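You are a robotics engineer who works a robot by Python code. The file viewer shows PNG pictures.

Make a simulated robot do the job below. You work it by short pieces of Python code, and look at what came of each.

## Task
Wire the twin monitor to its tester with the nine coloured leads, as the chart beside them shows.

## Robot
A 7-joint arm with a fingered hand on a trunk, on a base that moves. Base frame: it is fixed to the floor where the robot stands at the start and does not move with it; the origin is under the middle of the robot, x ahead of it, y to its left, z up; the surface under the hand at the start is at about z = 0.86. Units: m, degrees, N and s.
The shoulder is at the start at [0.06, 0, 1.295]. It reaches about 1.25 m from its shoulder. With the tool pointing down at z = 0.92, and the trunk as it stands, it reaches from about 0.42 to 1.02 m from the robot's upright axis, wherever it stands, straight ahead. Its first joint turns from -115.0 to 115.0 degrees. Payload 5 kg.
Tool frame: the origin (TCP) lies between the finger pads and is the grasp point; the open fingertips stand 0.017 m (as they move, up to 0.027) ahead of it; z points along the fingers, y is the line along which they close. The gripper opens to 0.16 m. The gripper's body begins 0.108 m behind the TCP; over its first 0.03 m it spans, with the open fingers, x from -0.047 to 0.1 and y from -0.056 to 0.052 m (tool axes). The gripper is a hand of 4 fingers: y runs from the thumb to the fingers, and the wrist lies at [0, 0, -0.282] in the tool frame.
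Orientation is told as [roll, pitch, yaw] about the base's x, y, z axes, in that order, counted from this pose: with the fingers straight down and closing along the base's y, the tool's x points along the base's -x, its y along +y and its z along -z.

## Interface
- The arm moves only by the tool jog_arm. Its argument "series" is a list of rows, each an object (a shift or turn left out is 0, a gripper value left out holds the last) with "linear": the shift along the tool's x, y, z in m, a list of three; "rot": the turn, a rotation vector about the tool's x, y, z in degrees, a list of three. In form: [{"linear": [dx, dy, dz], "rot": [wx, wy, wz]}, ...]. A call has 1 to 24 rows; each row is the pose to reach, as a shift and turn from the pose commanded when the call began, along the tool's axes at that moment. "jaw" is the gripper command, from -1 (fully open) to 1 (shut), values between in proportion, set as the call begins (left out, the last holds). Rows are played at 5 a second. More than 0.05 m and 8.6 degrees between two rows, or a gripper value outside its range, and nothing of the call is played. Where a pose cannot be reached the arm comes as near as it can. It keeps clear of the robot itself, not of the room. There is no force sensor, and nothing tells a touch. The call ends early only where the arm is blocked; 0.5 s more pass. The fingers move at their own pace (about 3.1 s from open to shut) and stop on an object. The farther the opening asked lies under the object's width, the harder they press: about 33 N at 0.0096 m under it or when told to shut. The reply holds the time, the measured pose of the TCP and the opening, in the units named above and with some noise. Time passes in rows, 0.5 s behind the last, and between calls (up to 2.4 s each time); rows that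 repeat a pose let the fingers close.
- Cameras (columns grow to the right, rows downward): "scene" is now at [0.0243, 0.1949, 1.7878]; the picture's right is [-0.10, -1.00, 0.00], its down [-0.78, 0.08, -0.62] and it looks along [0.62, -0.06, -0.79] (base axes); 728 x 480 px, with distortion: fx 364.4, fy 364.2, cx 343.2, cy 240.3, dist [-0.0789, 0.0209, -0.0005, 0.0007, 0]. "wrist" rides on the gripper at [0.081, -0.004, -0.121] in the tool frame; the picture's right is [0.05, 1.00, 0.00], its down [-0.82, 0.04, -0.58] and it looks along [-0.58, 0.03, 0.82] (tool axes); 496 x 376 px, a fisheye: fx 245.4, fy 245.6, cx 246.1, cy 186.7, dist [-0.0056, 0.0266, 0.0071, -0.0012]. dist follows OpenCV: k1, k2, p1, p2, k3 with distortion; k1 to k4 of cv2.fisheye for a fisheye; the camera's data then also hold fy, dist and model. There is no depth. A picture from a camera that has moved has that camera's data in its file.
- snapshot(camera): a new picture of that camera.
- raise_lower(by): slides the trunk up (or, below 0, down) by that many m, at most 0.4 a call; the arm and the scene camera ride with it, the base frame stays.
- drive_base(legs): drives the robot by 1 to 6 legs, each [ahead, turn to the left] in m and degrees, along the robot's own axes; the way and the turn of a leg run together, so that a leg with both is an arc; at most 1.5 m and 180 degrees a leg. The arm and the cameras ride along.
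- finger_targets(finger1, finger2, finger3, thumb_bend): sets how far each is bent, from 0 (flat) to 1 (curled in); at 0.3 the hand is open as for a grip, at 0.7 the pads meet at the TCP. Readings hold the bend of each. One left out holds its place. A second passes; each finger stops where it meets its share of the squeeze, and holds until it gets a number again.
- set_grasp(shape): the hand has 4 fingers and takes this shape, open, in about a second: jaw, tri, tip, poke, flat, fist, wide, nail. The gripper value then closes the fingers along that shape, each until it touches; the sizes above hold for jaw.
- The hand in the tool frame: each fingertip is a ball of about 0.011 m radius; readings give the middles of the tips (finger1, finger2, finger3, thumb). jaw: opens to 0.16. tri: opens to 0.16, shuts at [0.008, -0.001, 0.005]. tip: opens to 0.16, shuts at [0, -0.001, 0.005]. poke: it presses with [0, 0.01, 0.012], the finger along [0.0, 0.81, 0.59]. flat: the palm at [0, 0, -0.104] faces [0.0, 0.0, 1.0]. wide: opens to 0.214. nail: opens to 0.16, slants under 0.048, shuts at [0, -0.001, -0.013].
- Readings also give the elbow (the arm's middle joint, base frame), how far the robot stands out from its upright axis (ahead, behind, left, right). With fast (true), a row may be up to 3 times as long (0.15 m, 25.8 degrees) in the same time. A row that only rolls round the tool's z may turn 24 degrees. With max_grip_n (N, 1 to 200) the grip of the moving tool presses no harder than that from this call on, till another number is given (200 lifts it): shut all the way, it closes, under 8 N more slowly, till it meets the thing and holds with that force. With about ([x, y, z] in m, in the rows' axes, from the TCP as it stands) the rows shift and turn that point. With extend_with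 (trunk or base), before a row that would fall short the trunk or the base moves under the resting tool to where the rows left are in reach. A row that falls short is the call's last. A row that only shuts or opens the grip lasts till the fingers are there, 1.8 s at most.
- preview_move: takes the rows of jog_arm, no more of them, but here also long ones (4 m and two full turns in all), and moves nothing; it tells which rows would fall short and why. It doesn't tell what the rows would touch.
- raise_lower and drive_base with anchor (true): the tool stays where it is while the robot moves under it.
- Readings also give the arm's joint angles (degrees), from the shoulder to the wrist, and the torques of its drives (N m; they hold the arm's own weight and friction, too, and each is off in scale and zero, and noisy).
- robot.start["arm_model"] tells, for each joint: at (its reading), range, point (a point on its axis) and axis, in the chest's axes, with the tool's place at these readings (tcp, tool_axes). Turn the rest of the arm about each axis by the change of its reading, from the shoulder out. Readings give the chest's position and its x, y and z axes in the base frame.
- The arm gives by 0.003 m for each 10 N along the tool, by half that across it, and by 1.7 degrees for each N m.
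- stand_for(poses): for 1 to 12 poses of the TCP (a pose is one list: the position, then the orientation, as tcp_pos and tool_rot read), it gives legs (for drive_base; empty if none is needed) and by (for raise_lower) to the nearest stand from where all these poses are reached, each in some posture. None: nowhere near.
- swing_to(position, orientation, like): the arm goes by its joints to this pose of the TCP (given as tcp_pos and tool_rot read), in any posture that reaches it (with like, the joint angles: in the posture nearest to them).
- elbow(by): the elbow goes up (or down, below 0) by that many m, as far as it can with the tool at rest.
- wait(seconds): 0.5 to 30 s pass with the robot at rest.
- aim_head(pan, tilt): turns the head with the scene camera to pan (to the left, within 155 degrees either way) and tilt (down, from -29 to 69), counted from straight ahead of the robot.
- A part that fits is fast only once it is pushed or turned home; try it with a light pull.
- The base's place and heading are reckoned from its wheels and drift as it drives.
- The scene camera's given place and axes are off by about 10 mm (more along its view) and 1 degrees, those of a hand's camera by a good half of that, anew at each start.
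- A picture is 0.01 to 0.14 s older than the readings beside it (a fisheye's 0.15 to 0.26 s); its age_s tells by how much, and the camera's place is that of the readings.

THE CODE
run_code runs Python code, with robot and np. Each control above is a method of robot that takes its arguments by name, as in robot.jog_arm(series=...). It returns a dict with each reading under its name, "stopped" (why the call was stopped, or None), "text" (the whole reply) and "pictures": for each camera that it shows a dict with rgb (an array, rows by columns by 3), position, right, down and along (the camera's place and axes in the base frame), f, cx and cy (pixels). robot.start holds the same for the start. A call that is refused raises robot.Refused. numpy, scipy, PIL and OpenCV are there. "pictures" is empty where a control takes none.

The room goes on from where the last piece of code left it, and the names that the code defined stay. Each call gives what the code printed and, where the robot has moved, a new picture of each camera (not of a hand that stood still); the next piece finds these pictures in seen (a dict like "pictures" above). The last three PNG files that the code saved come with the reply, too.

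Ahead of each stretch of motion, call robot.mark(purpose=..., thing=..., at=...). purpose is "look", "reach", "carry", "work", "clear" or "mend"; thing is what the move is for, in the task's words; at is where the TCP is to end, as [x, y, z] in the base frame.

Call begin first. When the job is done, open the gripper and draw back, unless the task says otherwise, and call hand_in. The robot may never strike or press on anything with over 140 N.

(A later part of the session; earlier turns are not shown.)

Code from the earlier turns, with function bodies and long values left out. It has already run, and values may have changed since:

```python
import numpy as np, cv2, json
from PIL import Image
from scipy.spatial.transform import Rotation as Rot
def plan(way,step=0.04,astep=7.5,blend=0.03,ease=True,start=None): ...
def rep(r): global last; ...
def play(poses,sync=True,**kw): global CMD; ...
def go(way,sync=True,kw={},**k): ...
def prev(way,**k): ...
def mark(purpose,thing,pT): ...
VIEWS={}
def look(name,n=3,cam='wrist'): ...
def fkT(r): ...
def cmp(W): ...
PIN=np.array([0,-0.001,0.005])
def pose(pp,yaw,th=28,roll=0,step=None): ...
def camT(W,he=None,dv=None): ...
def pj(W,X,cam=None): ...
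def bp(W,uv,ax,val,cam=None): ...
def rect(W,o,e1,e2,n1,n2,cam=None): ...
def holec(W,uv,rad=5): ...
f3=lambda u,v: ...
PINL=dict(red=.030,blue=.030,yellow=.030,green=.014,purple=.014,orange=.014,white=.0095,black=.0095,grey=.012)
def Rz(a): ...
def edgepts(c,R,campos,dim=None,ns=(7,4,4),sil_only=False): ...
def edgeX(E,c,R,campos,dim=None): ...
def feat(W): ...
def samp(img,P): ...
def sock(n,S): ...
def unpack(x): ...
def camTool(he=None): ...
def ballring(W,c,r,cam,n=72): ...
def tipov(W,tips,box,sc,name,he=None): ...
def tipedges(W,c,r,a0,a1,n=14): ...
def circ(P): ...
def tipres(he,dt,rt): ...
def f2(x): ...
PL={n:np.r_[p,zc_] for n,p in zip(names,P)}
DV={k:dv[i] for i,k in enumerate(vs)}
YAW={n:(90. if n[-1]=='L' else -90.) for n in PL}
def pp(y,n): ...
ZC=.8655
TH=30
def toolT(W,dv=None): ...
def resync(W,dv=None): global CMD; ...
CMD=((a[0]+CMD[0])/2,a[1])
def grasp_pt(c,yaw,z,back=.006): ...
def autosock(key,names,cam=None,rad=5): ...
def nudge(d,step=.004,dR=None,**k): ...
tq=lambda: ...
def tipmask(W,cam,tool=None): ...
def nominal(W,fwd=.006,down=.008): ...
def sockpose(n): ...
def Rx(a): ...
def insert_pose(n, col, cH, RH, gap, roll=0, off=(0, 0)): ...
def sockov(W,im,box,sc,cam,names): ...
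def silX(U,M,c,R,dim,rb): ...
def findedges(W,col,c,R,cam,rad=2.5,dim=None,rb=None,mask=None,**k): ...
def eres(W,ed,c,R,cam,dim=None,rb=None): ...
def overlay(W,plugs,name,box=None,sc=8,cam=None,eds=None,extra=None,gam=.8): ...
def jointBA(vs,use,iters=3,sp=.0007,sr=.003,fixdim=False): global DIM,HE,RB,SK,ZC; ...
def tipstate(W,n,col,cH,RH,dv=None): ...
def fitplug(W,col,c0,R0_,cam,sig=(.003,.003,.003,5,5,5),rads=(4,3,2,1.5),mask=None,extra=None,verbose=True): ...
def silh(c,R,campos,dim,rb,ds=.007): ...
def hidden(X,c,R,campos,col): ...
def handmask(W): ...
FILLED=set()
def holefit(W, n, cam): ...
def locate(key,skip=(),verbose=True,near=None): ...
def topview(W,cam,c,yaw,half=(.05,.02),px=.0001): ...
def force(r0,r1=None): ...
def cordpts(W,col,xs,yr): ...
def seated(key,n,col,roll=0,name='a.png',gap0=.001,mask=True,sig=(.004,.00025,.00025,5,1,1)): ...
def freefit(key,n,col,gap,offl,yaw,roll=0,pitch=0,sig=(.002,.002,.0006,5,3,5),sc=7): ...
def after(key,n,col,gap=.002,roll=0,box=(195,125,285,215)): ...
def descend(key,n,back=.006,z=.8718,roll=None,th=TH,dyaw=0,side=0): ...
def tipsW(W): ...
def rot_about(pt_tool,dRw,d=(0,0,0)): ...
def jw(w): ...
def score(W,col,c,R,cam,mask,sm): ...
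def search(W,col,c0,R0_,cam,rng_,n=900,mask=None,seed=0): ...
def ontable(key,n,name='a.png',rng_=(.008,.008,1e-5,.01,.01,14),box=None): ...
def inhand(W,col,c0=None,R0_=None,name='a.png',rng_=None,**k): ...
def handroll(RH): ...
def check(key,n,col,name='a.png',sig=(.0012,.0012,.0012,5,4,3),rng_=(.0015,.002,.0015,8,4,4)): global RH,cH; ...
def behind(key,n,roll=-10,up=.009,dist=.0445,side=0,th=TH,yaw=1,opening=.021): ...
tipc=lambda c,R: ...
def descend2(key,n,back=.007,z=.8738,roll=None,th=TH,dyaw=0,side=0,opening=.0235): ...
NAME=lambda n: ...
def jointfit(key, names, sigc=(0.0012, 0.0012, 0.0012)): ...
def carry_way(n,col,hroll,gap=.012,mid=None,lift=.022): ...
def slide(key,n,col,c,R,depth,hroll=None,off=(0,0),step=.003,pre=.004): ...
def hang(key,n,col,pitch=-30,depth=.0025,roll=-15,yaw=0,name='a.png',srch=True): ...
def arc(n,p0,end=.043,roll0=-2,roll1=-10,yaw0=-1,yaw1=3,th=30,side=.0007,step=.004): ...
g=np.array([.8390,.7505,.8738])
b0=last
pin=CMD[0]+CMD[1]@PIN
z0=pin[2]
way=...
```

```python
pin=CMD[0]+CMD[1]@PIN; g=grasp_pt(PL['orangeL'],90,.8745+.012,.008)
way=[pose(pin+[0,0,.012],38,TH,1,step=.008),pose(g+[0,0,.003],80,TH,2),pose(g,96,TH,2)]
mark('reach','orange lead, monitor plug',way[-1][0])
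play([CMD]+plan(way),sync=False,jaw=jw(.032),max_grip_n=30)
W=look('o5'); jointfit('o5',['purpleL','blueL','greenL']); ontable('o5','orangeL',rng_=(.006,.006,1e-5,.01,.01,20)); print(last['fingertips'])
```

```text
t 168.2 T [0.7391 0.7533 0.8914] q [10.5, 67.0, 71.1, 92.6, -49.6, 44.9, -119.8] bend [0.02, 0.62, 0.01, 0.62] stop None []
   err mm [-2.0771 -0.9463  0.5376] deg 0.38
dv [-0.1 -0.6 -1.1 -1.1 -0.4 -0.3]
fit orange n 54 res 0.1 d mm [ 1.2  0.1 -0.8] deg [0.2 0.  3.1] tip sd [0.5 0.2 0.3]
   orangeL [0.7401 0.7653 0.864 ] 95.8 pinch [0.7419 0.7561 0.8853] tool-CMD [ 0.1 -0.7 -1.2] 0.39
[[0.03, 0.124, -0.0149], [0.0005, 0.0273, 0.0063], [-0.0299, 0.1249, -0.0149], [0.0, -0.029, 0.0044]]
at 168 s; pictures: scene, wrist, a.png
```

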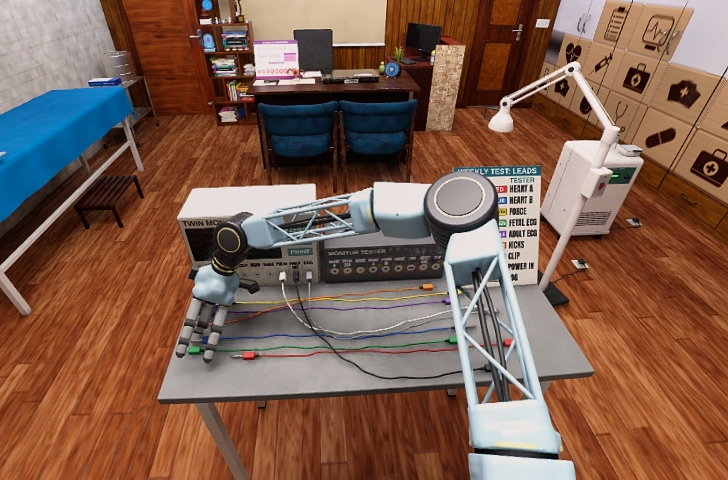

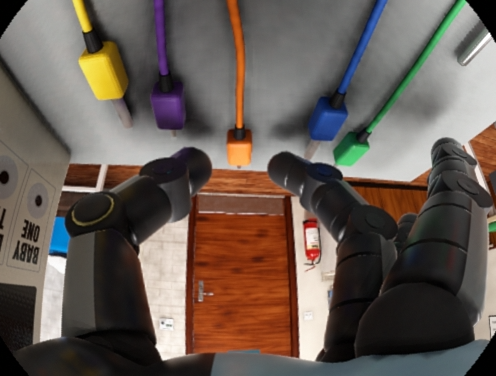

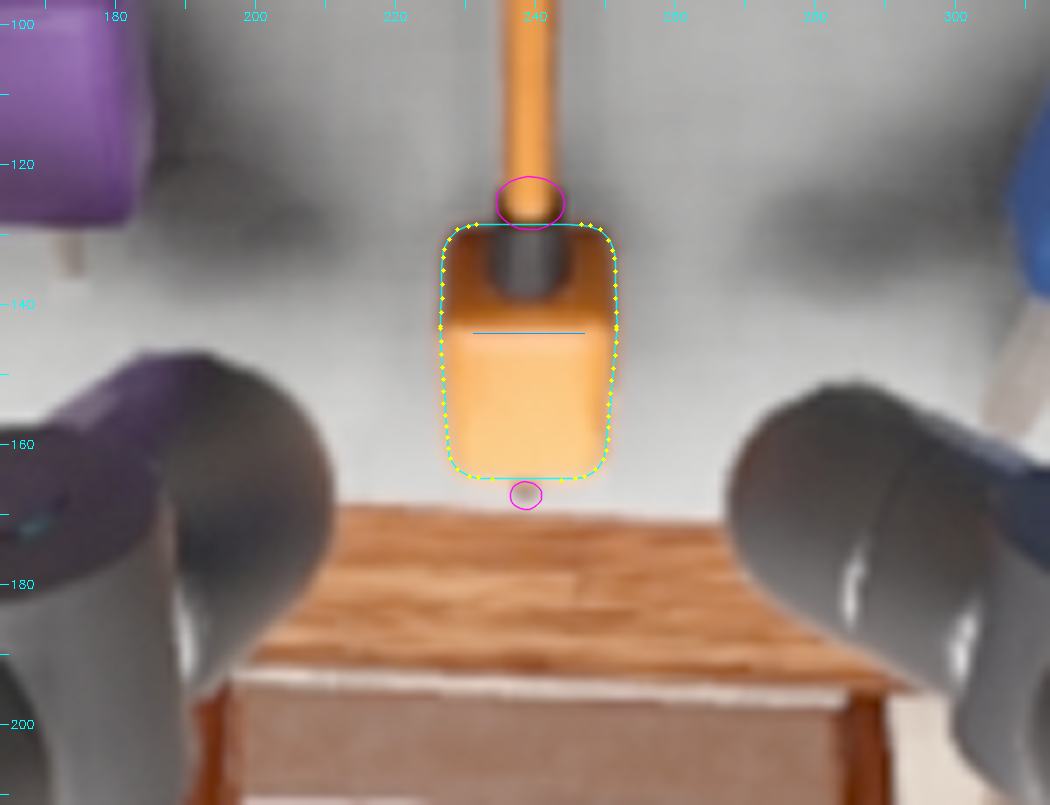

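```python
PL['orangeL'][1]-=.0007
ROLLP=2
descend2('o5','orangeL',dyaw=7,back=.0092,z=.8738,opening=.0235)
W=look('o6'); jointfit('o6',['purpleL','blueL','greenL']); ontable('o6','orangeL',rng_=(.002,.002,1e-5,.01,.01,3)); print(last['fingertips'])
```

```text
t 169.4 T [0.7397 0.7541 0.8806] q [10.1, 70.3, 72.7, 89.7, -48.9, 49.5, -128.4] bend [0.01, 0.64, 0.01, 0.64] stop None []
   err mm [-1.0435  1.2686  2.4376] deg 0.15
   force on hand (u,v,z) N [ 1.  -0.9  0.4]
dv [-0.6  0.4  0.7  1.4  1.9  0.4]
fit orange n 55 res 0.11 d mm [ 1.3  0.  -0.7] deg [ 1.  -0.1  0.2] tip sd [0.6 0.2 0.3]
   orangeL [0.7398 0.7654 0.8642] 96.5 pinch [0.7413 0.7564 0.8758] tool-CMD [0.3 0.9 2. ] 0.21
[[0.0294, 0.1242, -0.0147], [-0.0001, 0.0221, 0.0061], [-0.0299, 0.1249, -0.0149], [-0.0002, -0.0243, 0.0038]]
at 169 s; pictures: scene, wrist, a.png
```

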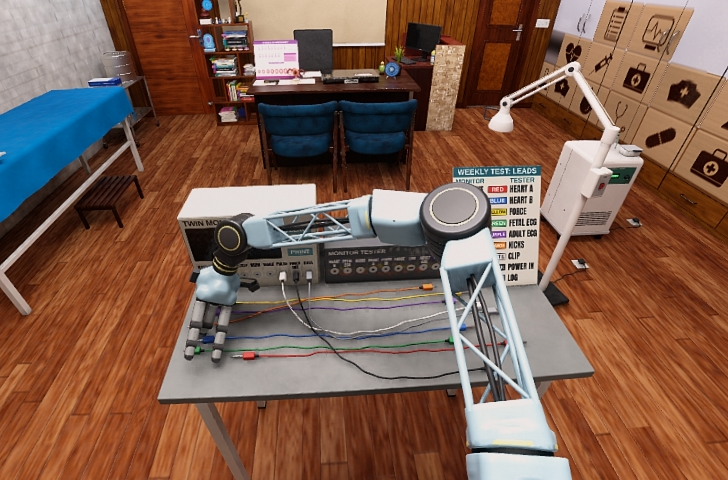

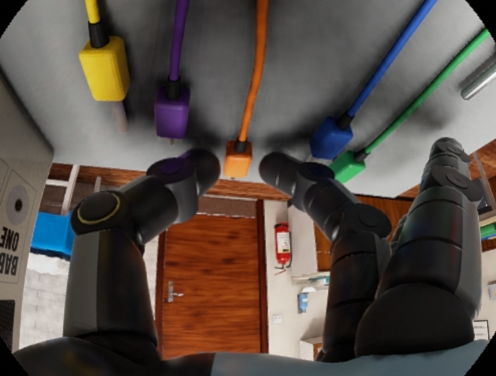

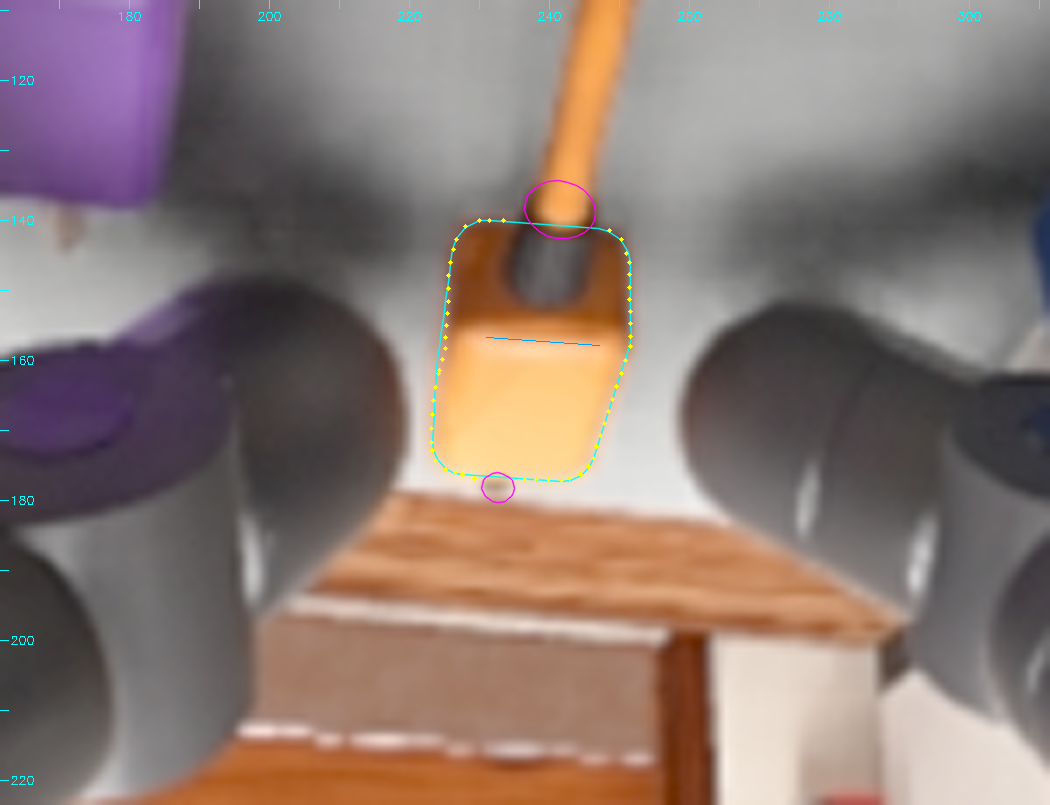

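```python
b0=last
play([(CMD[0]+[-.0004,0,-.0023],CMD[1])]*4,sync=False,jaw=jw(.006),max_grip_n=5); force(b0)
W=look('o7'); print(last['fingertips'],last['grip_width'])
c_,R_=nominal(W,.008,.009); cH,RH=inhand(W,'orange',c_,R_@Rz(-6)@Rx(-2),sig=(.002,.002,.002,3,2,4),rads=(2.5,2,1.5,1.2))
```

```text
t 170.7 T [0.7389 0.7552 0.8795] q [10.0, 70.2, 72.6, 90.0, -49.1, 49.0, -128.1] bend [0.1, 0.68, 0.1, 0.66] stop None []
   err mm [-1.474   2.3128  3.6376] deg 0.47
   force on hand (u,v,z) N [1.9 1.9 4.4]
[[0.0303, 0.1126, -0.0049], [-0.0005, 0.0141, 0.0055], [-0.0301, 0.1148, -0.0074], [0.0, -0.0196, 0.004]] 0.0128
fit orange n 26 res 0.23 d mm [-0.9  0.1  1.1] deg [ 2.  -5.1  1.8] tip sd [1.  0.7 0.4]
  centre from pinch (plug axes) mm [ 6.1  1.4 -8.6] rpy in hand [-0.1 -5.1 -4.1] tip dist 33.7
at 171 s; pictures: scene, wrist, a.png
```

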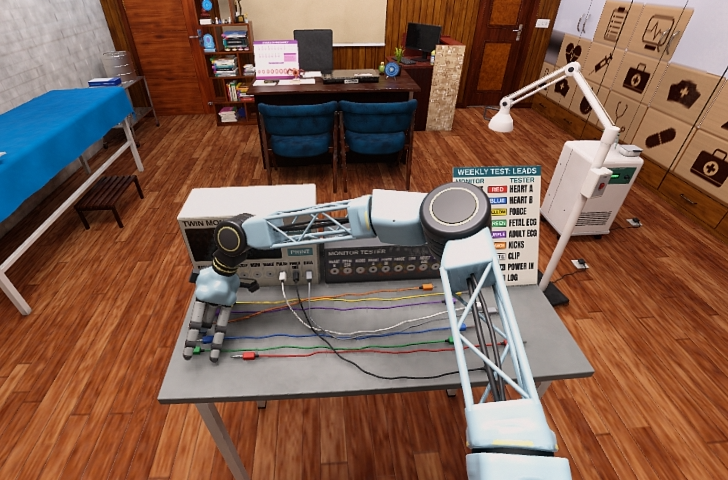

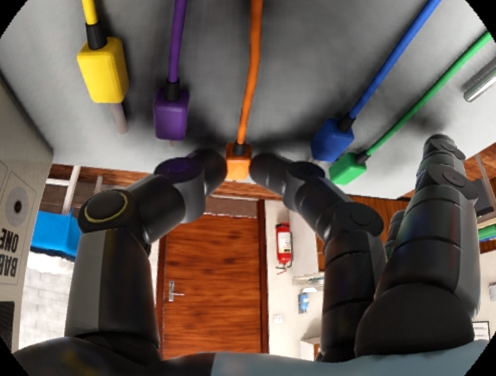

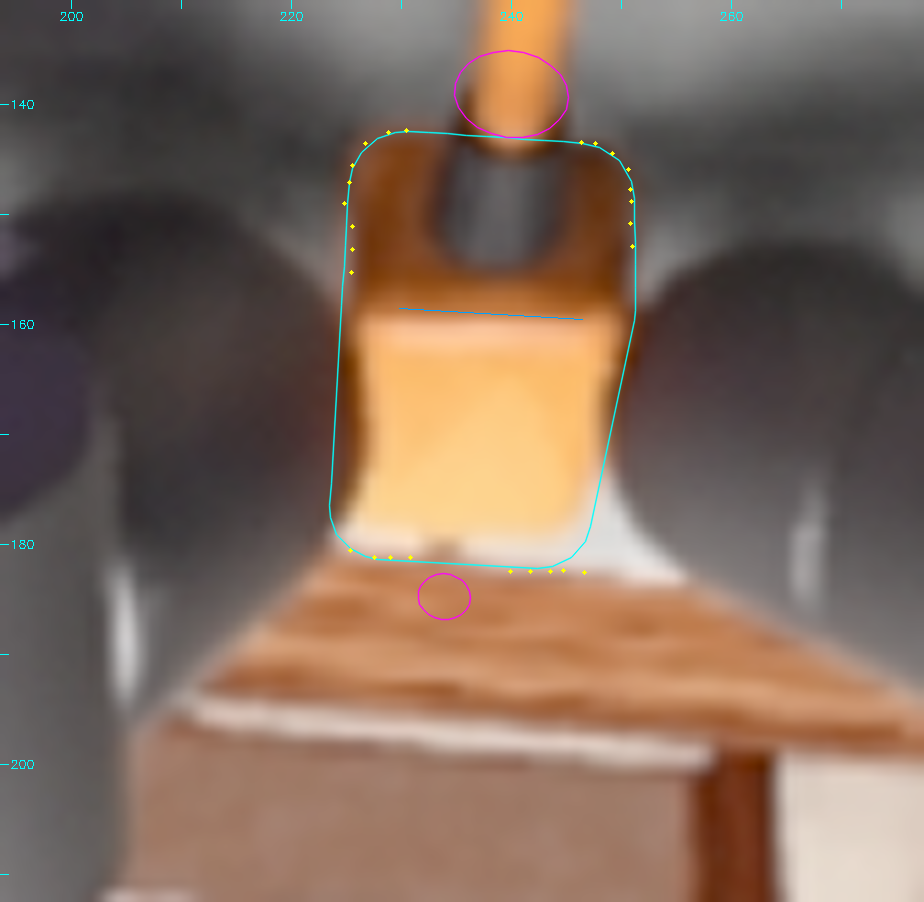

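```python
cH,RH=nominal(W,.009,.010); RH=RH@Rz(-5)@Rx(-1)
way=carry_way('M5','orange',-15,gap=.010,lift=.03); prev(way)
mark('carry','orange lead, monitor plug',way[-1][0])
go(way,sync=False)
check('o8','M5','orange',sig=(.0015,.0015,.0015,5,4,3))
```

```text
21 rows
every row is in reach
fingertips at the last pose, as now bent (base frame): [[1.008, 0.288, 0.888], [1.005, 0.189, 0.918], [1.06, 0.279, 0.917], [0.992, 0.159, 0.928]]
t 175.4 T [0.8236 0.5906 0.9261] q [-23.2, 36.4, 17.7, 100.6, -61.4, 42.9, -16.0] bend [0.15, 0.68, 0.15, 0.67] stop None []
   err mm [-0.9136  1.3159  1.7859] deg 0.4
locate ['T0', 'T1', 'T2'] dv [ 0.1  0.3 -0.4  1.9  1.3  1.1] res px 0.04
tool-CMD [0.  1.8 0.5] 0.44 tips [[0.0298, 0.1103, -0.0032], [-0.0005, 0.0141, 0.0055], [-0.0295, 0.1097, -0.0029], [-0.0002, -0.0187, 0.0032]]
fit orange n 26 res 0.14 d mm [ 0.7  0.1 -0.8] deg [-0.4  0.9  0.5] tip sd [0.9 0.8 0.4]
  centre from pinch (plug axes) mm [  8.5   1.7 -11. ] rpy in hand [-3.2 -1.2 -3.5] tip dist 32.8
tip - socket (in,left,up) mm [-10.2   3.1   0.4] roll,pitch,yaw [-18.3  -0.7   2.2] body gap 24.2
at 175 s; pictures: scene, wrist, a.png
```

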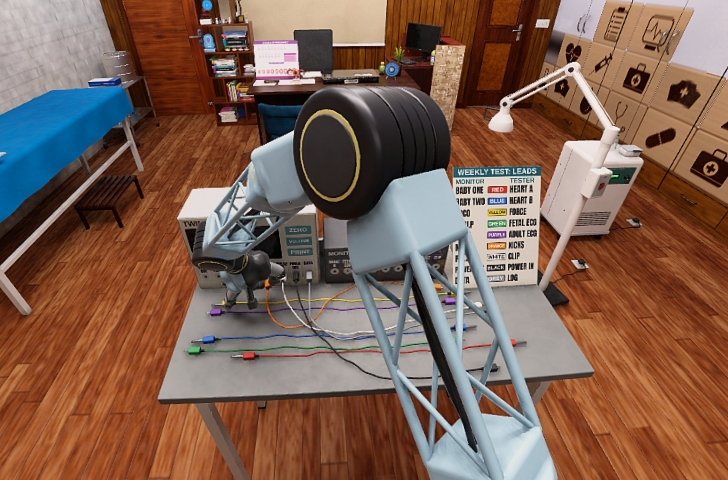

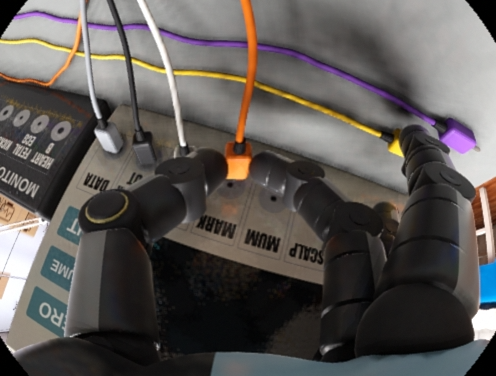

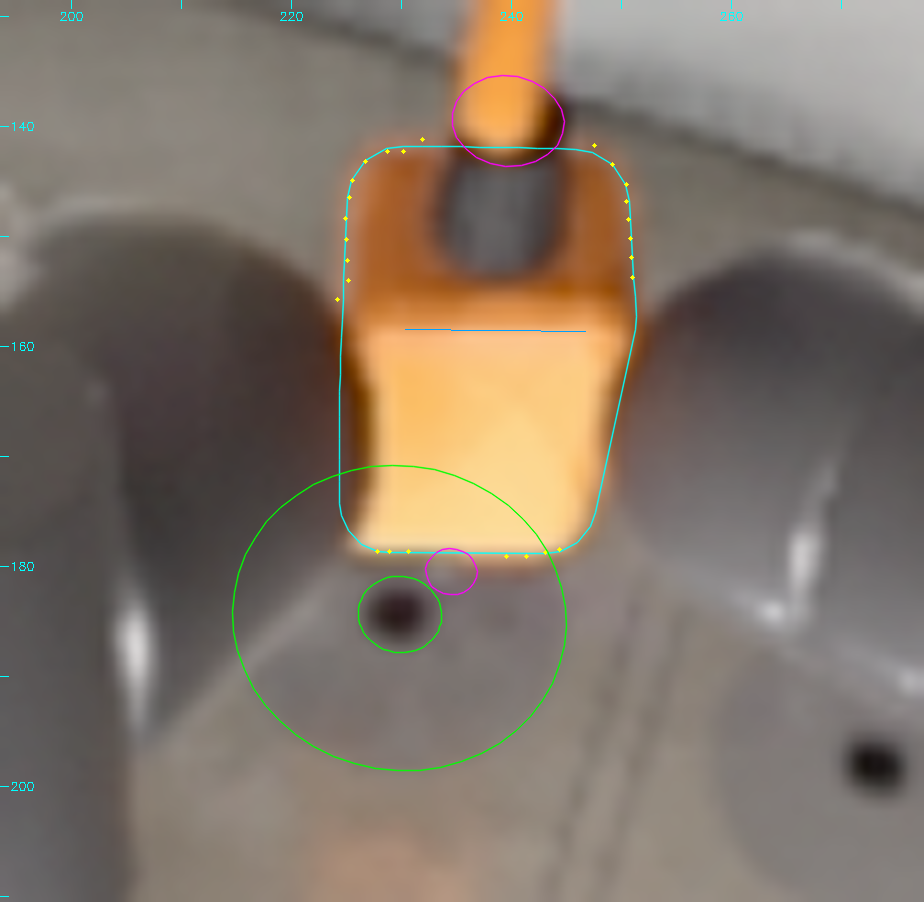

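```python
def aim(key,n,col,gap=.002,off=(0,0),hroll=None):
    resync(VIEWS[key],DV[key]); s,Rs_=sockpose(n)
    roll=Rot.from_matrix(Rs_.T@CMD[1]@RH).as_euler('xyz',degrees=True)[0] if hroll is None else hroll+handroll(RH)
    a=insert_pose(n,col,cH,RH,gap,roll,off); b0=last
    mark('carry',col+' lead, '+('monitor' if n[0]=='M' else 'tester')+' plug',a[0])
    go([a+(.004,)],sync=False); force(b0); return roll
rl=aim('o8','M5','orange',gap=.0025)
d,e=check('o9','M5','orange',sig=(.0008,.0008,.0008,3,2,2),rng_=None)
```

```text
t 176.5 T [0.8316 0.5884 0.9274] q [-22.9, 37.3, 17.9, 98.5, -59.4, 44.8, -16.6] bend [0.14, 0.68, 0.15, 0.67] stop None []
   err mm [-0.8968 -0.9645  2.5083] deg 0.27
   force on hand (u,v,z) N [ 0.6 -0.1 -1.4]
locate ['T0', 'T1', 'T2'] dv [ 0.4  0.3 -0.3  1.6  0.5  3.3] res px 0.06
tool-CMD [-0.5 -0.4  1.3] 0.06 tips [[0.0302, 0.1103, -0.0039], [-0.0005, 0.0141, 0.0055], [-0.0304, 0.11, -0.0041], [-0.0002, -0.0187, 0.0032]]
fit orange n 26 res 0.1 d mm [ 0.2 -0.  -0.1] deg [ 0.3  0.1 -0. ] tip sd [0.6 0.6 0.3]
  centre from pinch (plug axes) mm [  8.7   1.6 -11.1] rpy in hand [-2.9 -1.  -3.5] tip dist 32.8
tip - socket (in,left,up) mm [-2.8 -0.4  1.2] roll,pitch,yaw [-17.9   0.1  -0. ] body gap 16.8
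at 176 s; pictures: scene, wrist, a.png
```

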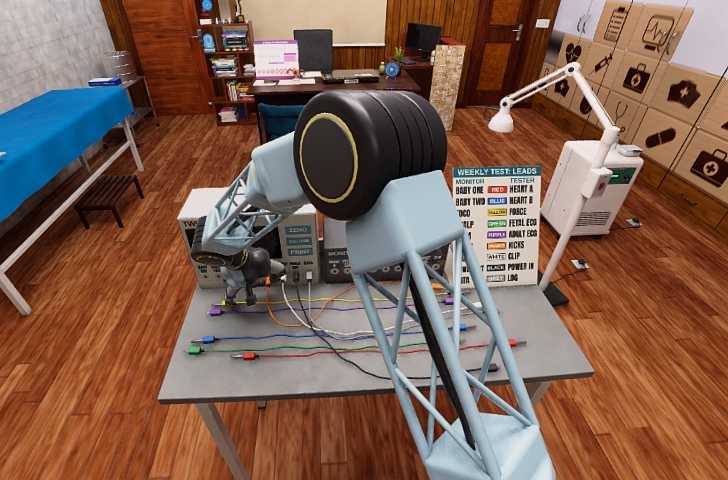

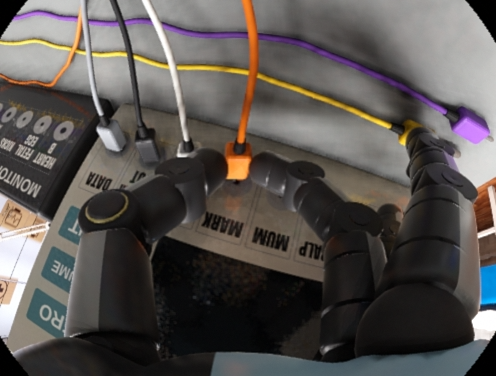

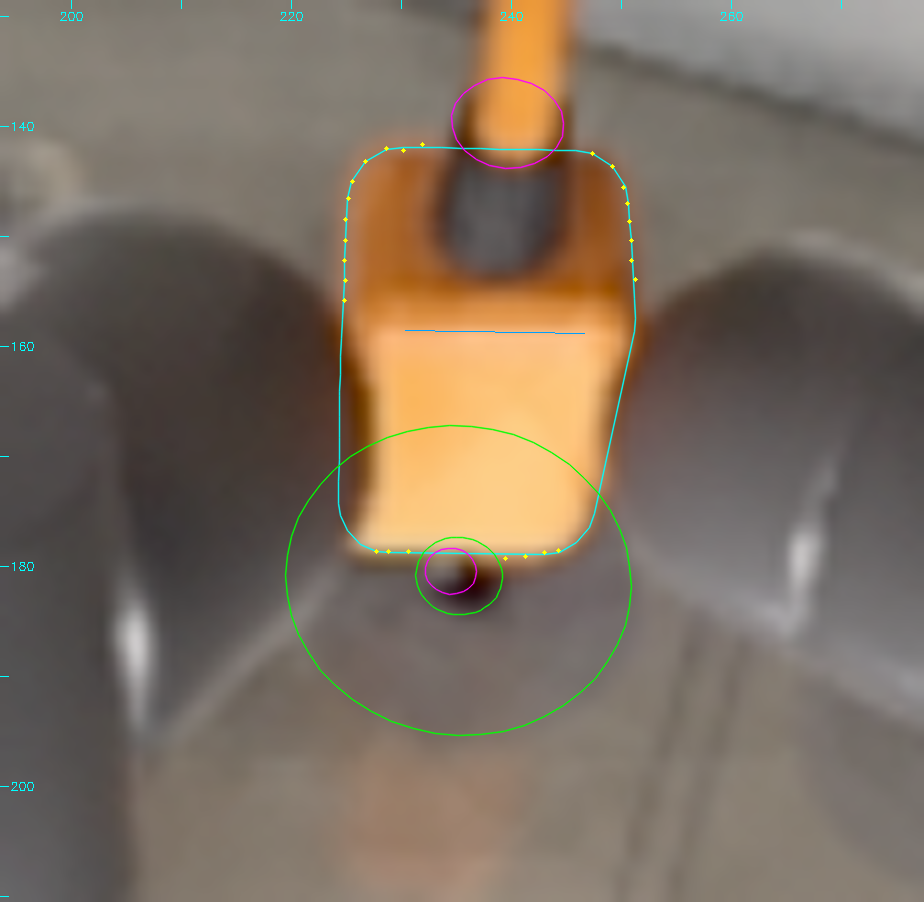

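```python
def feed(key,n,col,d,depth,gain=(1,1),step=.003):
    # d: tip - socket as measured; move on from the pose commanded so far
    s,Rs_=sockpose(n); lat=Rs_@np.array([0,-d[1]*gain[0],-d[2]*gain[1]]); b0=last
    way=[(CMD[0]+lat+Rs_[:,0]*max(0,-d[0]-.0015),CMD[1],.002),(CMD[0]+lat+Rs_[:,0]*(depth-d[0]),CMD[1],step)]
    mark('carry',col+' lead, '+('monitor' if n[0]=='M' else 'tester')+' plug',way[-1][0])
    go(way,sync=False); force(b0); return b0
b0=feed('o9','M5','orange',np.array([-.0028,-.0006,.0008]),.008)
im=after('o10','M5','orange',gap=.006,roll=rl); Image.fromarray(im).save('a.png')
```

```text
t 178.2 T [0.841  0.5904 0.9282] q [-22.7, 38.1, 17.9, 97.1, -59.1, 45.0, -17.6] bend [0.15, 0.68, 0.15, 0.67] stop None []
   err mm [-2.3185  0.4813  4.1083] deg 0.34
   force on hand (u,v,z) N [-3.4  0.2  1.5]
   tool-CMD [-1.7  0.3  1.4] pinch-socket [-29.8   4.1  10.5] [-0.0005, 0.0141, 0.0055] [-0.0002, -0.0187, 0.0032] nsock 2 dv [-0.1 -0.1 -0.  -0.   0.2 -0.5]
fit orange n 25 res 0.09 d mm [-0.9  0.7  0.1] deg [-0.  -0.6 -0.8] tip sd [0.4 0.6 0.3]
   o10 front face (in,left,up) [-6.9  0.5  0.1] rpy [-18.3  -0.8  -0.6]
at 178 s; pictures: scene, wrist, a.png
```

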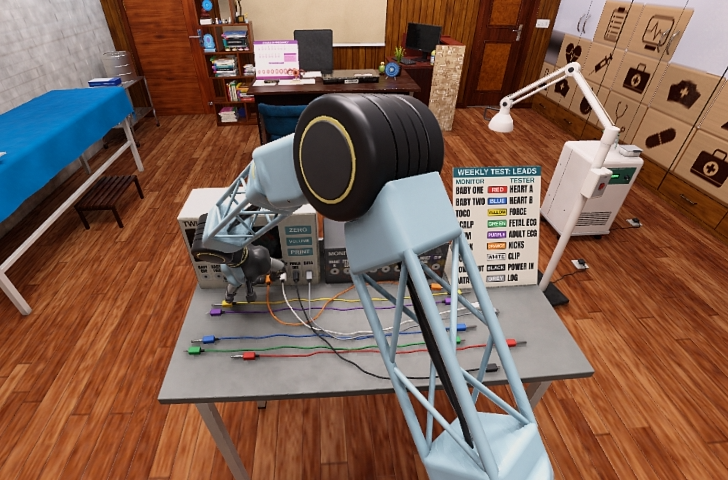

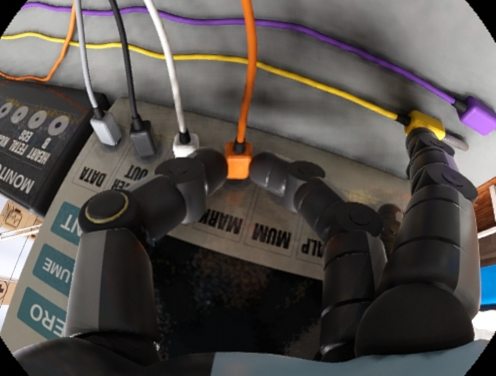

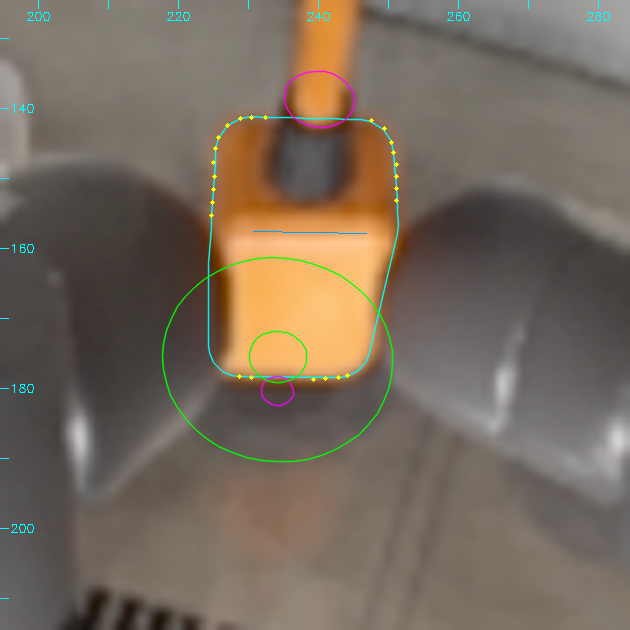

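```python
play([(CMD[0]+[.0018,0,-.0002],CMD[1]),(CMD[0]+[.0036,0,-.0004],CMD[1])],sync=False); force(b0)
im=after('o11','M5','orange',gap=.004,roll=rl); Image.fromarray(im).save('a.png')
```

```text
t 178.9 T [0.844  0.5896 0.9272] q [-22.5, 38.4, 17.9, 96.7, -59.0, 45.0, -18.2] bend [0.22, 0.68, 0.22, 0.67] stop None []
   err mm [-2.8912 -0.2906  3.5083] deg 0.04
   force on hand (u,v,z) N [-5.  -0.5  1.4]
   tool-CMD [-2.5 -0.4  1.2] pinch-socket [-27.    3.4   9.9] [-0.0005, 0.0141, 0.0055] [-0.0002, -0.0187, 0.0032] nsock 2 dv [-0.6 -0.5  0.  -0.9  0.8 -3.5]
fit orange n 25 res 0.06 d mm [-1.1  0.2  0. ] deg [ 0.4 -0.6 -1. ] tip sd [0.4 0.6 0.3]
   o11 front face (in,left,up) [-5.1  0.   0.2] rpy [-17.9  -0.9  -0.8]
at 179 s; pictures: scene, wrist, a.png
```

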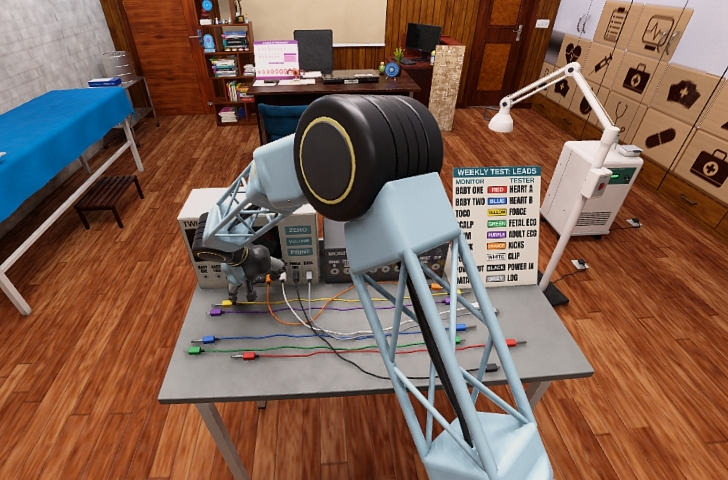

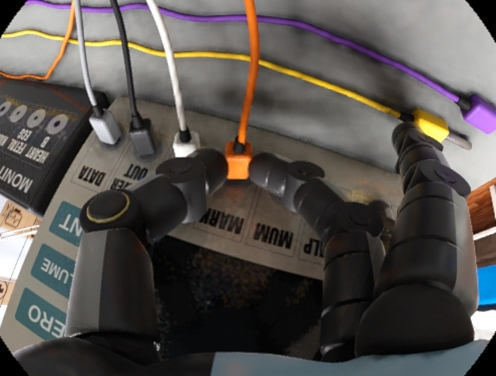

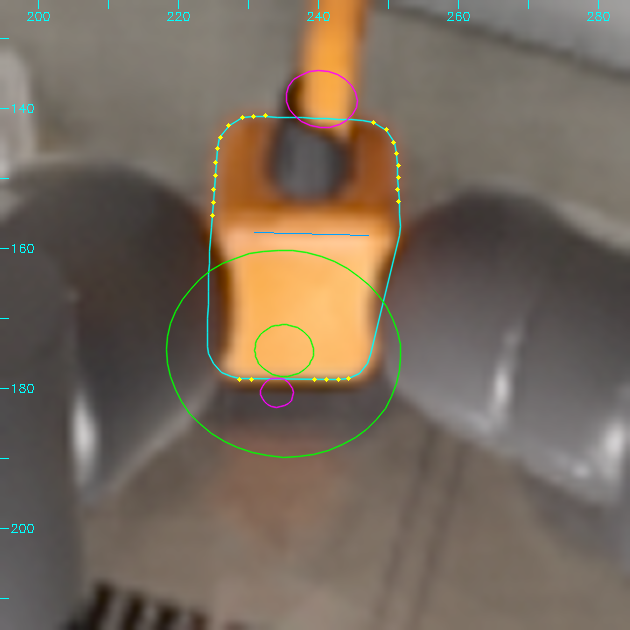

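```python
def unhand(key,n,col,gap,roll=-10,yaw=3,up=.007,opening=.019,side=0,name='a.png',pr=None):
    s,Rs_=sockpose(n); a=toolT(VIEWS[key],DV[key]); dfl=a[0]-CMD[0]; pin=a[0]+a[1]@PIN
    rel=(CMD[0]+[min(0,dfl[0])*.7,0,0],CMD[1]); offs=np.array([0,dfl[1],dfl[2]])*.7
    w1=(rel[0]+[-.012,0,0],rel[1],.006); w2=pose(s+[-(gap+.028+.0125),side+(pin[1]-s[1])*.3,up]-offs,yaw,TH,roll,step=.006)
    mark('reach',col+' lead, '+('monitor' if n[0]=='M' else 'tester')+' plug',w2[0])
    play([rel]+plan([w1,w2],start=rel),sync=False,jaw=jw(opening),max_grip_n=30)
    k=key+'u'; W=look(k); dv=locate(k,skip=[n],verbose=False); a=toolT(W,dv); print('pinch-socket',((a[0]+a[1]@PIN-s)*1000).round(1),'tool-CMD',((a[0]-CMD[0])*1000).round(1),len(W['ob']))
    return hang(k,n,col,pitch=-8,depth=PINL[col]-gap,roll=pr if pr is not None else roll-6,name=name)
xh,root=unhand('o11','M5','orange',.005,pr=rl)
```

```text
t 180.7 T [0.8238 0.5859 0.9244] q [-22.5, 35.1, 16.6, 103.0, -62.1, 37.5, -11.1] bend [0.03, 0.65, 0.03, 0.66] stop None []
   err mm [-1.9561 -1.0284  3.1949] deg 0.4
pinch-socket [-45.6   1.    7.1] tool-CMD [-0.1 -0.3  0.9] 4
  hang: pin in 8.4 mm, roll -17.3 pitch -1.6 yaw 0.7 off [0.  0.1] cord root - socket [-42.4  -0.1  -1.1] n 49
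at 181 s; pictures: scene, wrist, a.png
```

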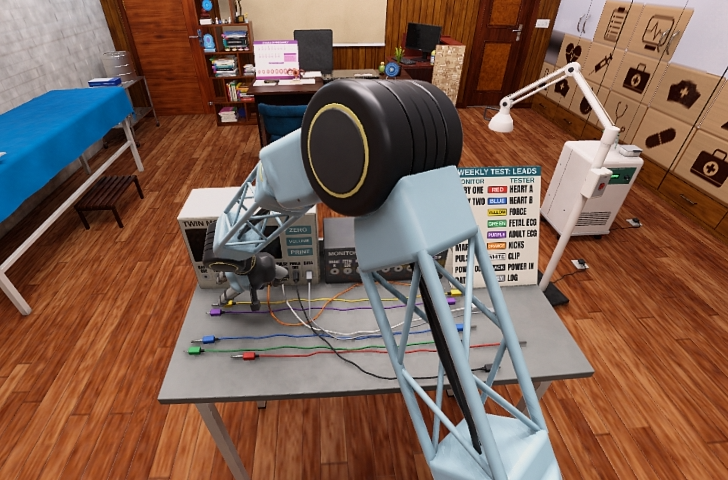

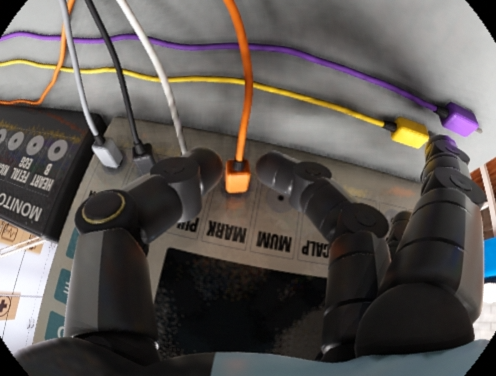

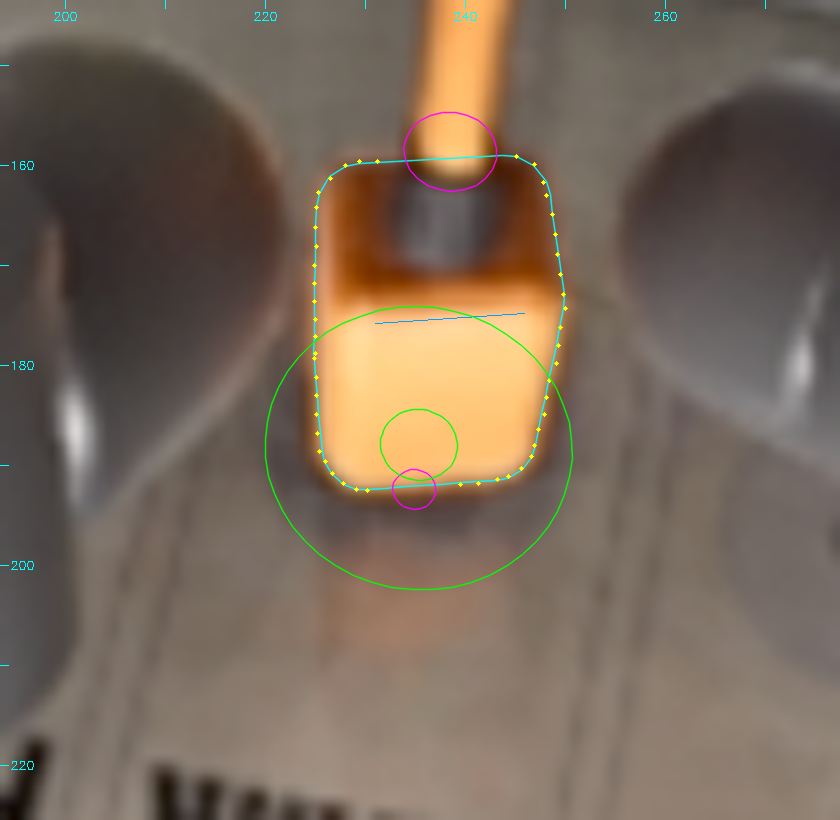

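```python
def presshome(key,n,col,root,roll=-10,yaw=3,over=.0300,pr=-17,hold=3):
    s,Rs_=sockpose(n); a=toolT(VIEWS[key],DV[key]); dfl=(a[0]-CMD[0])*.7; nm=col+' lead, '+('monitor' if n[0]=='M' else 'tester')+' plug'
    q=root+[-.0012,.0005,0]-dfl; w=pose(q,yaw,TH,roll,step=.004); b0=last
    mark('reach',nm,w[0]); po=plan([w],ease=False); play(po+[po[-1]]*max(0,hold+2-len(po)),sync=False,jaw=jw(.002),max_grip_n=6); force(b0)
    d=s+[-over,.0005,0]-dfl*[0,1,1]
    mid=np.r_[q[0]+.002,d[1],d[2]]
    mark('work',nm,pose(d,yaw,TH,roll)[0]); go([pose(mid,yaw,TH,roll,step=.003),pose(d,yaw,TH,roll,step=.003)],sync=False,kw=dict(max_grip_n=12)); force(b0)
    im=after(key+'p',n,col,gap=0,roll=pr); Image.fromarray(im).save('a.png'); return b0
b0=presshome('o11u','M5','orange',root)
```

```text
t 182.2 T [0.8259 0.585  0.9159] q [-22.7, 35.8, 16.1, 102.9, -62.7, 37.0, -10.5] bend [0.12, 0.69, 0.11, 0.7] stop None []
   err mm [-1.8264 -1.2753  2.5712] deg 0.53
   force on hand (u,v,z) N [-1.5 -0.3  1.1]
t 183.8 T [0.8327 0.5844 0.9182] q [-22.1, 36.4, 16.5, 101.5, -61.6, 37.6, -12.2] bend [0.27, 0.7, 0.27, 0.7] stop None []
   err mm [-8.5383 -1.9458  3.7858] deg 0.73
   force on hand (u,v,z) N [-15.9  -3.    3.3]
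   tool-CMD [-7.4 -0.9  2.4] pinch-socket [-37.4  -0.3   1.7] [0.0003, 0.0109, 0.0064] [-0.0006, -0.0122, 0.0056] nsock 3 dv [ 0.4  0.4 -0.3  2.   0.5  2.6]
fit orange n 21 res 0.17 d mm [0.4 0.5 0.1] deg [ 0.5 -0.1 -1.3] tip sd [0.9 0.4 0.5]
   o11up front face (in,left,up) [0.4 0.2 0.1] rpy [-16.5  -0.4  -1.2]
at 184 s; pictures: scene, wrist, a.png
```

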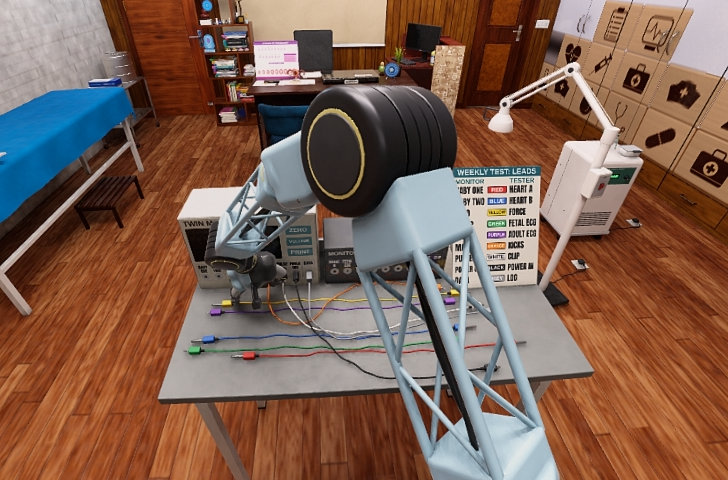

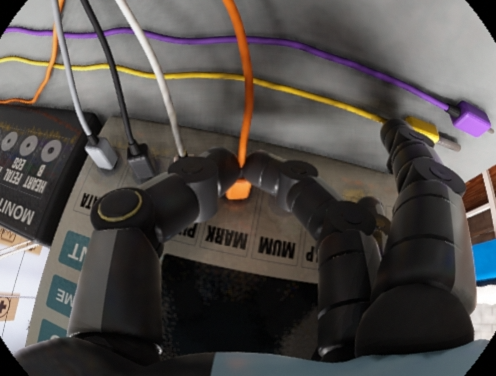

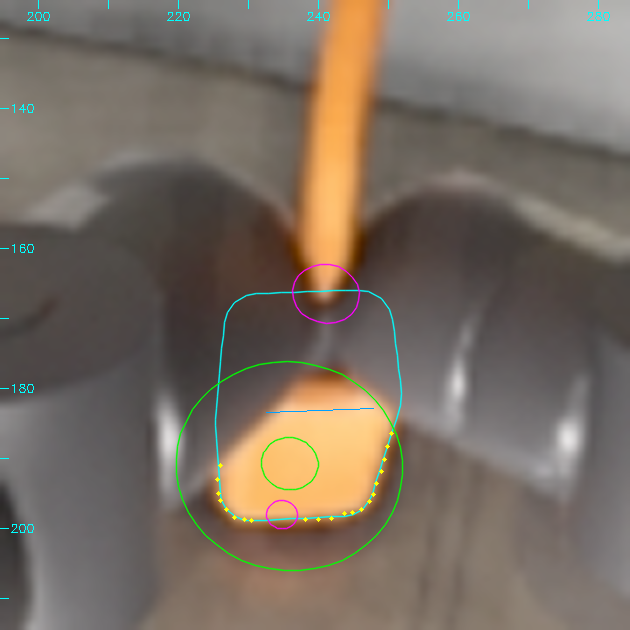

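```python
def pull(key,n,col,b0,pr=-17,extra=.0045):
    a=toolT(VIEWS[key],DV[key]); d=np.array([a[0][0]-CMD[0][0]-extra,0,0])
    mark('work',col+' lead, '+('monitor' if n[0]=='M' else 'tester')+' plug',CMD[0]+d)
    go([(CMD[0]+d,CMD[1],.006)],sync=False); F=force(b0)
    im=after(key+'q',n,col,gap=0,roll=pr); Image.fromarray(im).save('a.png'); return F
pull('o11up','M5','orange',b0)
```

```text
t 184.5 T [0.8307 0.5856 0.9153] q [-22.8, 36.0, 16.0, 102.3, -62.5, 37.1, -10.8] bend [0.27, 0.7, 0.27, 0.7] stop None []
   err mm [ 1.3722 -0.7905  0.8858] deg 0.65
   force on hand (u,v,z) N [ 5.9 -1.6  1.7]
   tool-CMD [ 3.  -1.1  1.4] pinch-socket [-38.9  -0.5   0.8] [-0.0003, 0.011, 0.0073] [-0.0006, -0.0122, 0.0056] nsock 3 dv [ 0.5  0.4  0.  -0.3 -0.8  3.7]
fit orange n 22 res 0.08 d mm [-0.6  0.5  0.1] deg [-0.9 -0.  -0.3] tip sd [0.9 0.4 0.5]
   o11upq front face (in,left,up) [-0.6  0.4 -0.1] rpy [-17.9  -0.1  -0.2]
at 185 s; pictures: scene, wrist, a.png
```

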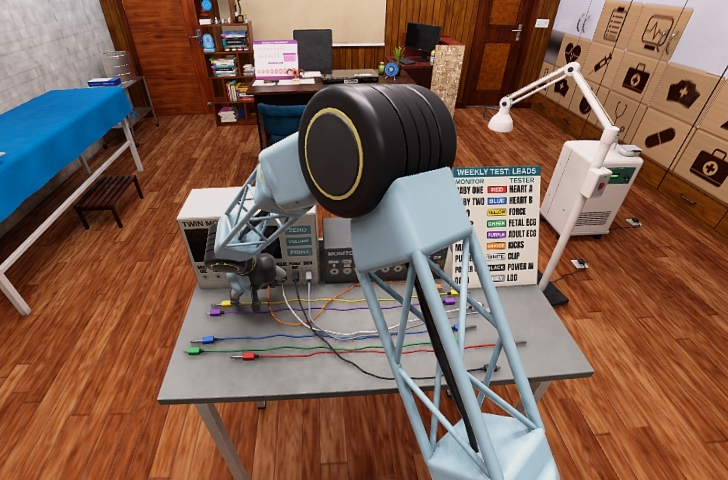

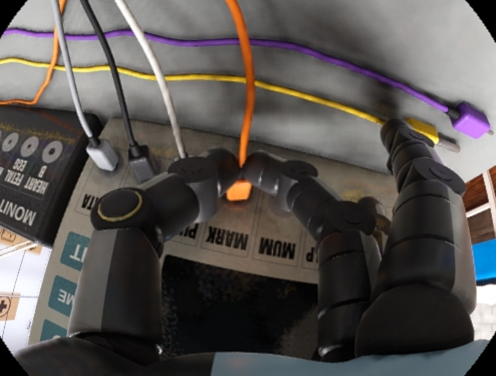

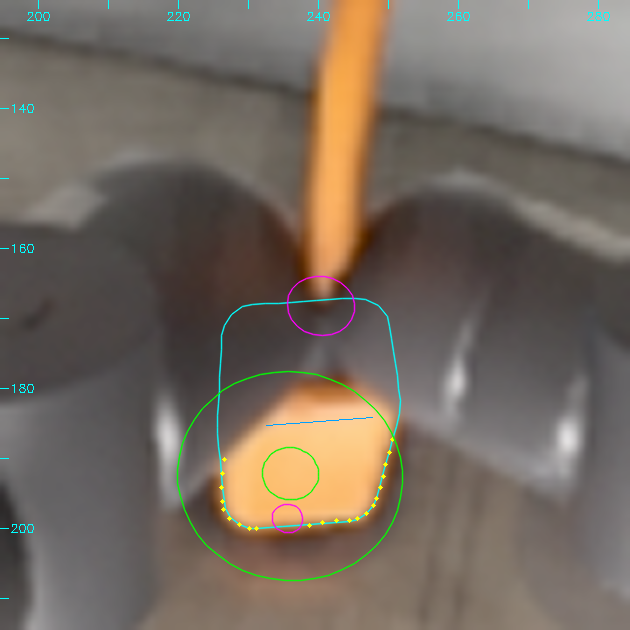

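```python
play([(CMD[0]+[-.002,0,0],CMD[1])]*2,sync=False); force(b0)
im=after('o12','M5','orange',gap=0,roll=-17); Image.fromarray(im).save('a.png')
```

```text
t 185.0 T [0.8304 0.585  0.9163] q [-22.9, 35.9, 15.9, 102.5, -62.7, 37.0, -10.6] bend [0.27, 0.7, 0.27, 0.7] stop None []
   err mm [ 3.0931 -1.3668  1.8858] deg 0.6
   force on hand (u,v,z) N [ 8.6 -0.2 -0.4]
   tool-CMD [ 4.  -0.8  1.2] pinch-socket [-39.9  -0.2   0.5] [-0.0003, 0.011, 0.0073] [-0.0006, -0.0122, 0.0056] nsock 3 dv [ 0.1  0.1  0.  -0.8 -0.2  0.9]
fit orange n 24 res 0.09 d mm [-0.7  0.6  0.1] deg [ 2.  -0.  -0.9] tip sd [0.9 0.3 0.5]
   o12 front face (in,left,up) [-0.7  0.4 -0. ] rpy [-15.   -0.3  -0.9]
at 185 s; pictures: scene, wrist, a.png
```

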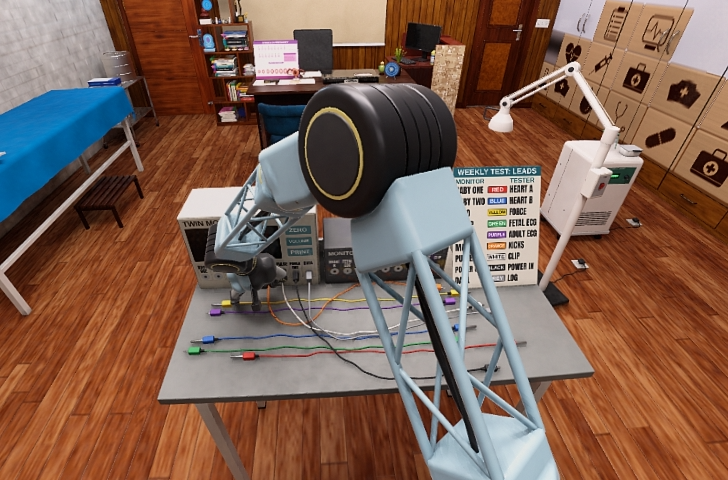

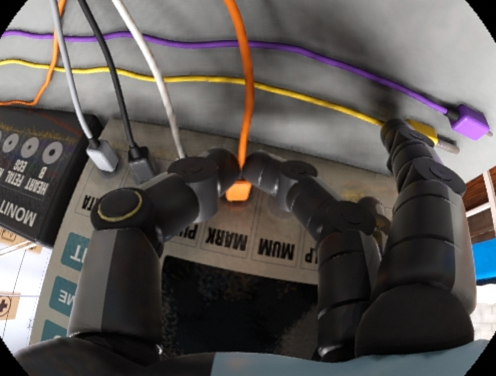

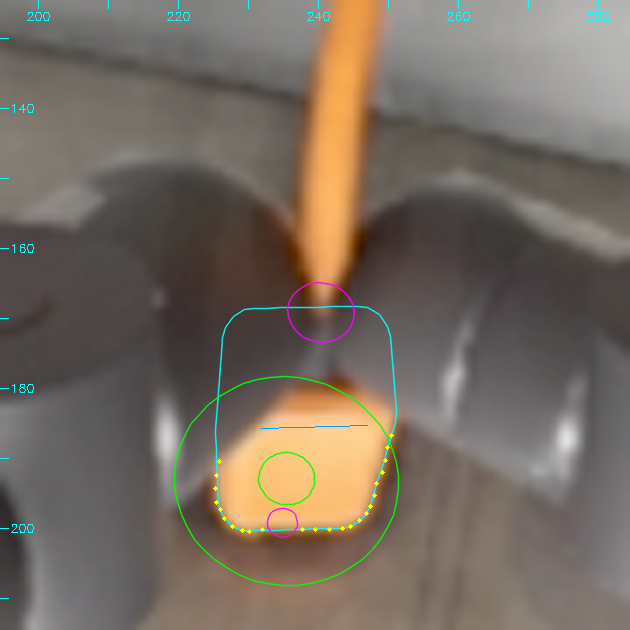

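```python
FILLED.add('M5')
def leave(key,way_fn,thing,opening=.020,up=.022):
    a=toolT(VIEWS[key],DV[key]); rel=(CMD[0]+[(a[0][0]-CMD[0][0])*.8,0,0],CMD[1])
    way=[(rel[0]+[-.003,0,up],rel[1],.012)]+way_fn
    po=[rel]+plan(way,start=rel); mark('reach',thing,way[-1][0]); print(len(po),'rows')
    return play(po,sync=False,jaw=jw(opening),max_grip_n=30)
g=np.array([.7775,.7245,.890])
leave('o12',[pose([.80,.64,.945],25,30,0,step=.03),pose(g+[0,-.005,.025],86,TH,2),pose(g,96,TH,2,step=.015)],'purple lead, monitor plug')
W=look('p1'); locate('p1'); ontable('p1','yellowL',name=None); ontable('p1','blueL',name=None,rng_=(.003,.003,1e-5,.01,.01,4)); ontable('p1','purpleL');print(last['fingertips'])
```

```text
18 rows
t 189.7 T [0.7769 0.7201 0.8963] q [13.0, 68.1, 71.8, 89.4, -47.6, 48.3, -125.2] bend [0.01, 0.65, 0.02, 0.65] stop None []
   err mm [-0.0497 -1.8265  1.9376] deg 0.28
locate ['M2'] dv [-1.   1.   0.2  1.2  0.6  3.3] res px 0.07
fit yellow n 60 res 0.12 d mm [-0.1 -0.1  0.1] deg [0.4 0.1 0.1] tip sd [0.4 0.2 0.5]
   yellowL [0.8111 0.705  0.8649] 88.0 pinch [0.7774 0.7253 0.891 ] tool-CMD [-0.1  0.8  1. ] 0.05
fit blue n 48 res 0.1 d mm [ 0.6 -0.5  0.7] deg [0.3 0.2 0.4] tip sd [0.6 0.5 0.5]
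   blueL [0.6924 0.7279 0.8655] 94.5 pinch [0.7774 0.7253 0.891 ] tool-CMD [-0.1  0.8  1. ] 0.05
fit purple n 56 res 0.09 d mm [ 1.4 -0.3 -0.5] deg [ 0.8 -0.7 -0.4] tip sd [0.6 0.2 0.4]
   purpleL [0.7816 0.7286 0.8644] 89.8 pinch [0.7774 0.7253 0.891 ] tool-CMD [-0.1  0.8  1. ] 0.05
[[0.0295, 0.1245, -0.0148], [0.0005, 0.02, 0.0075], [-0.0296, 0.1238, -0.0152], [0.0004, -0.0223, 0.0047]]
at 190 s; pictures: scene, wrist, a.png
```

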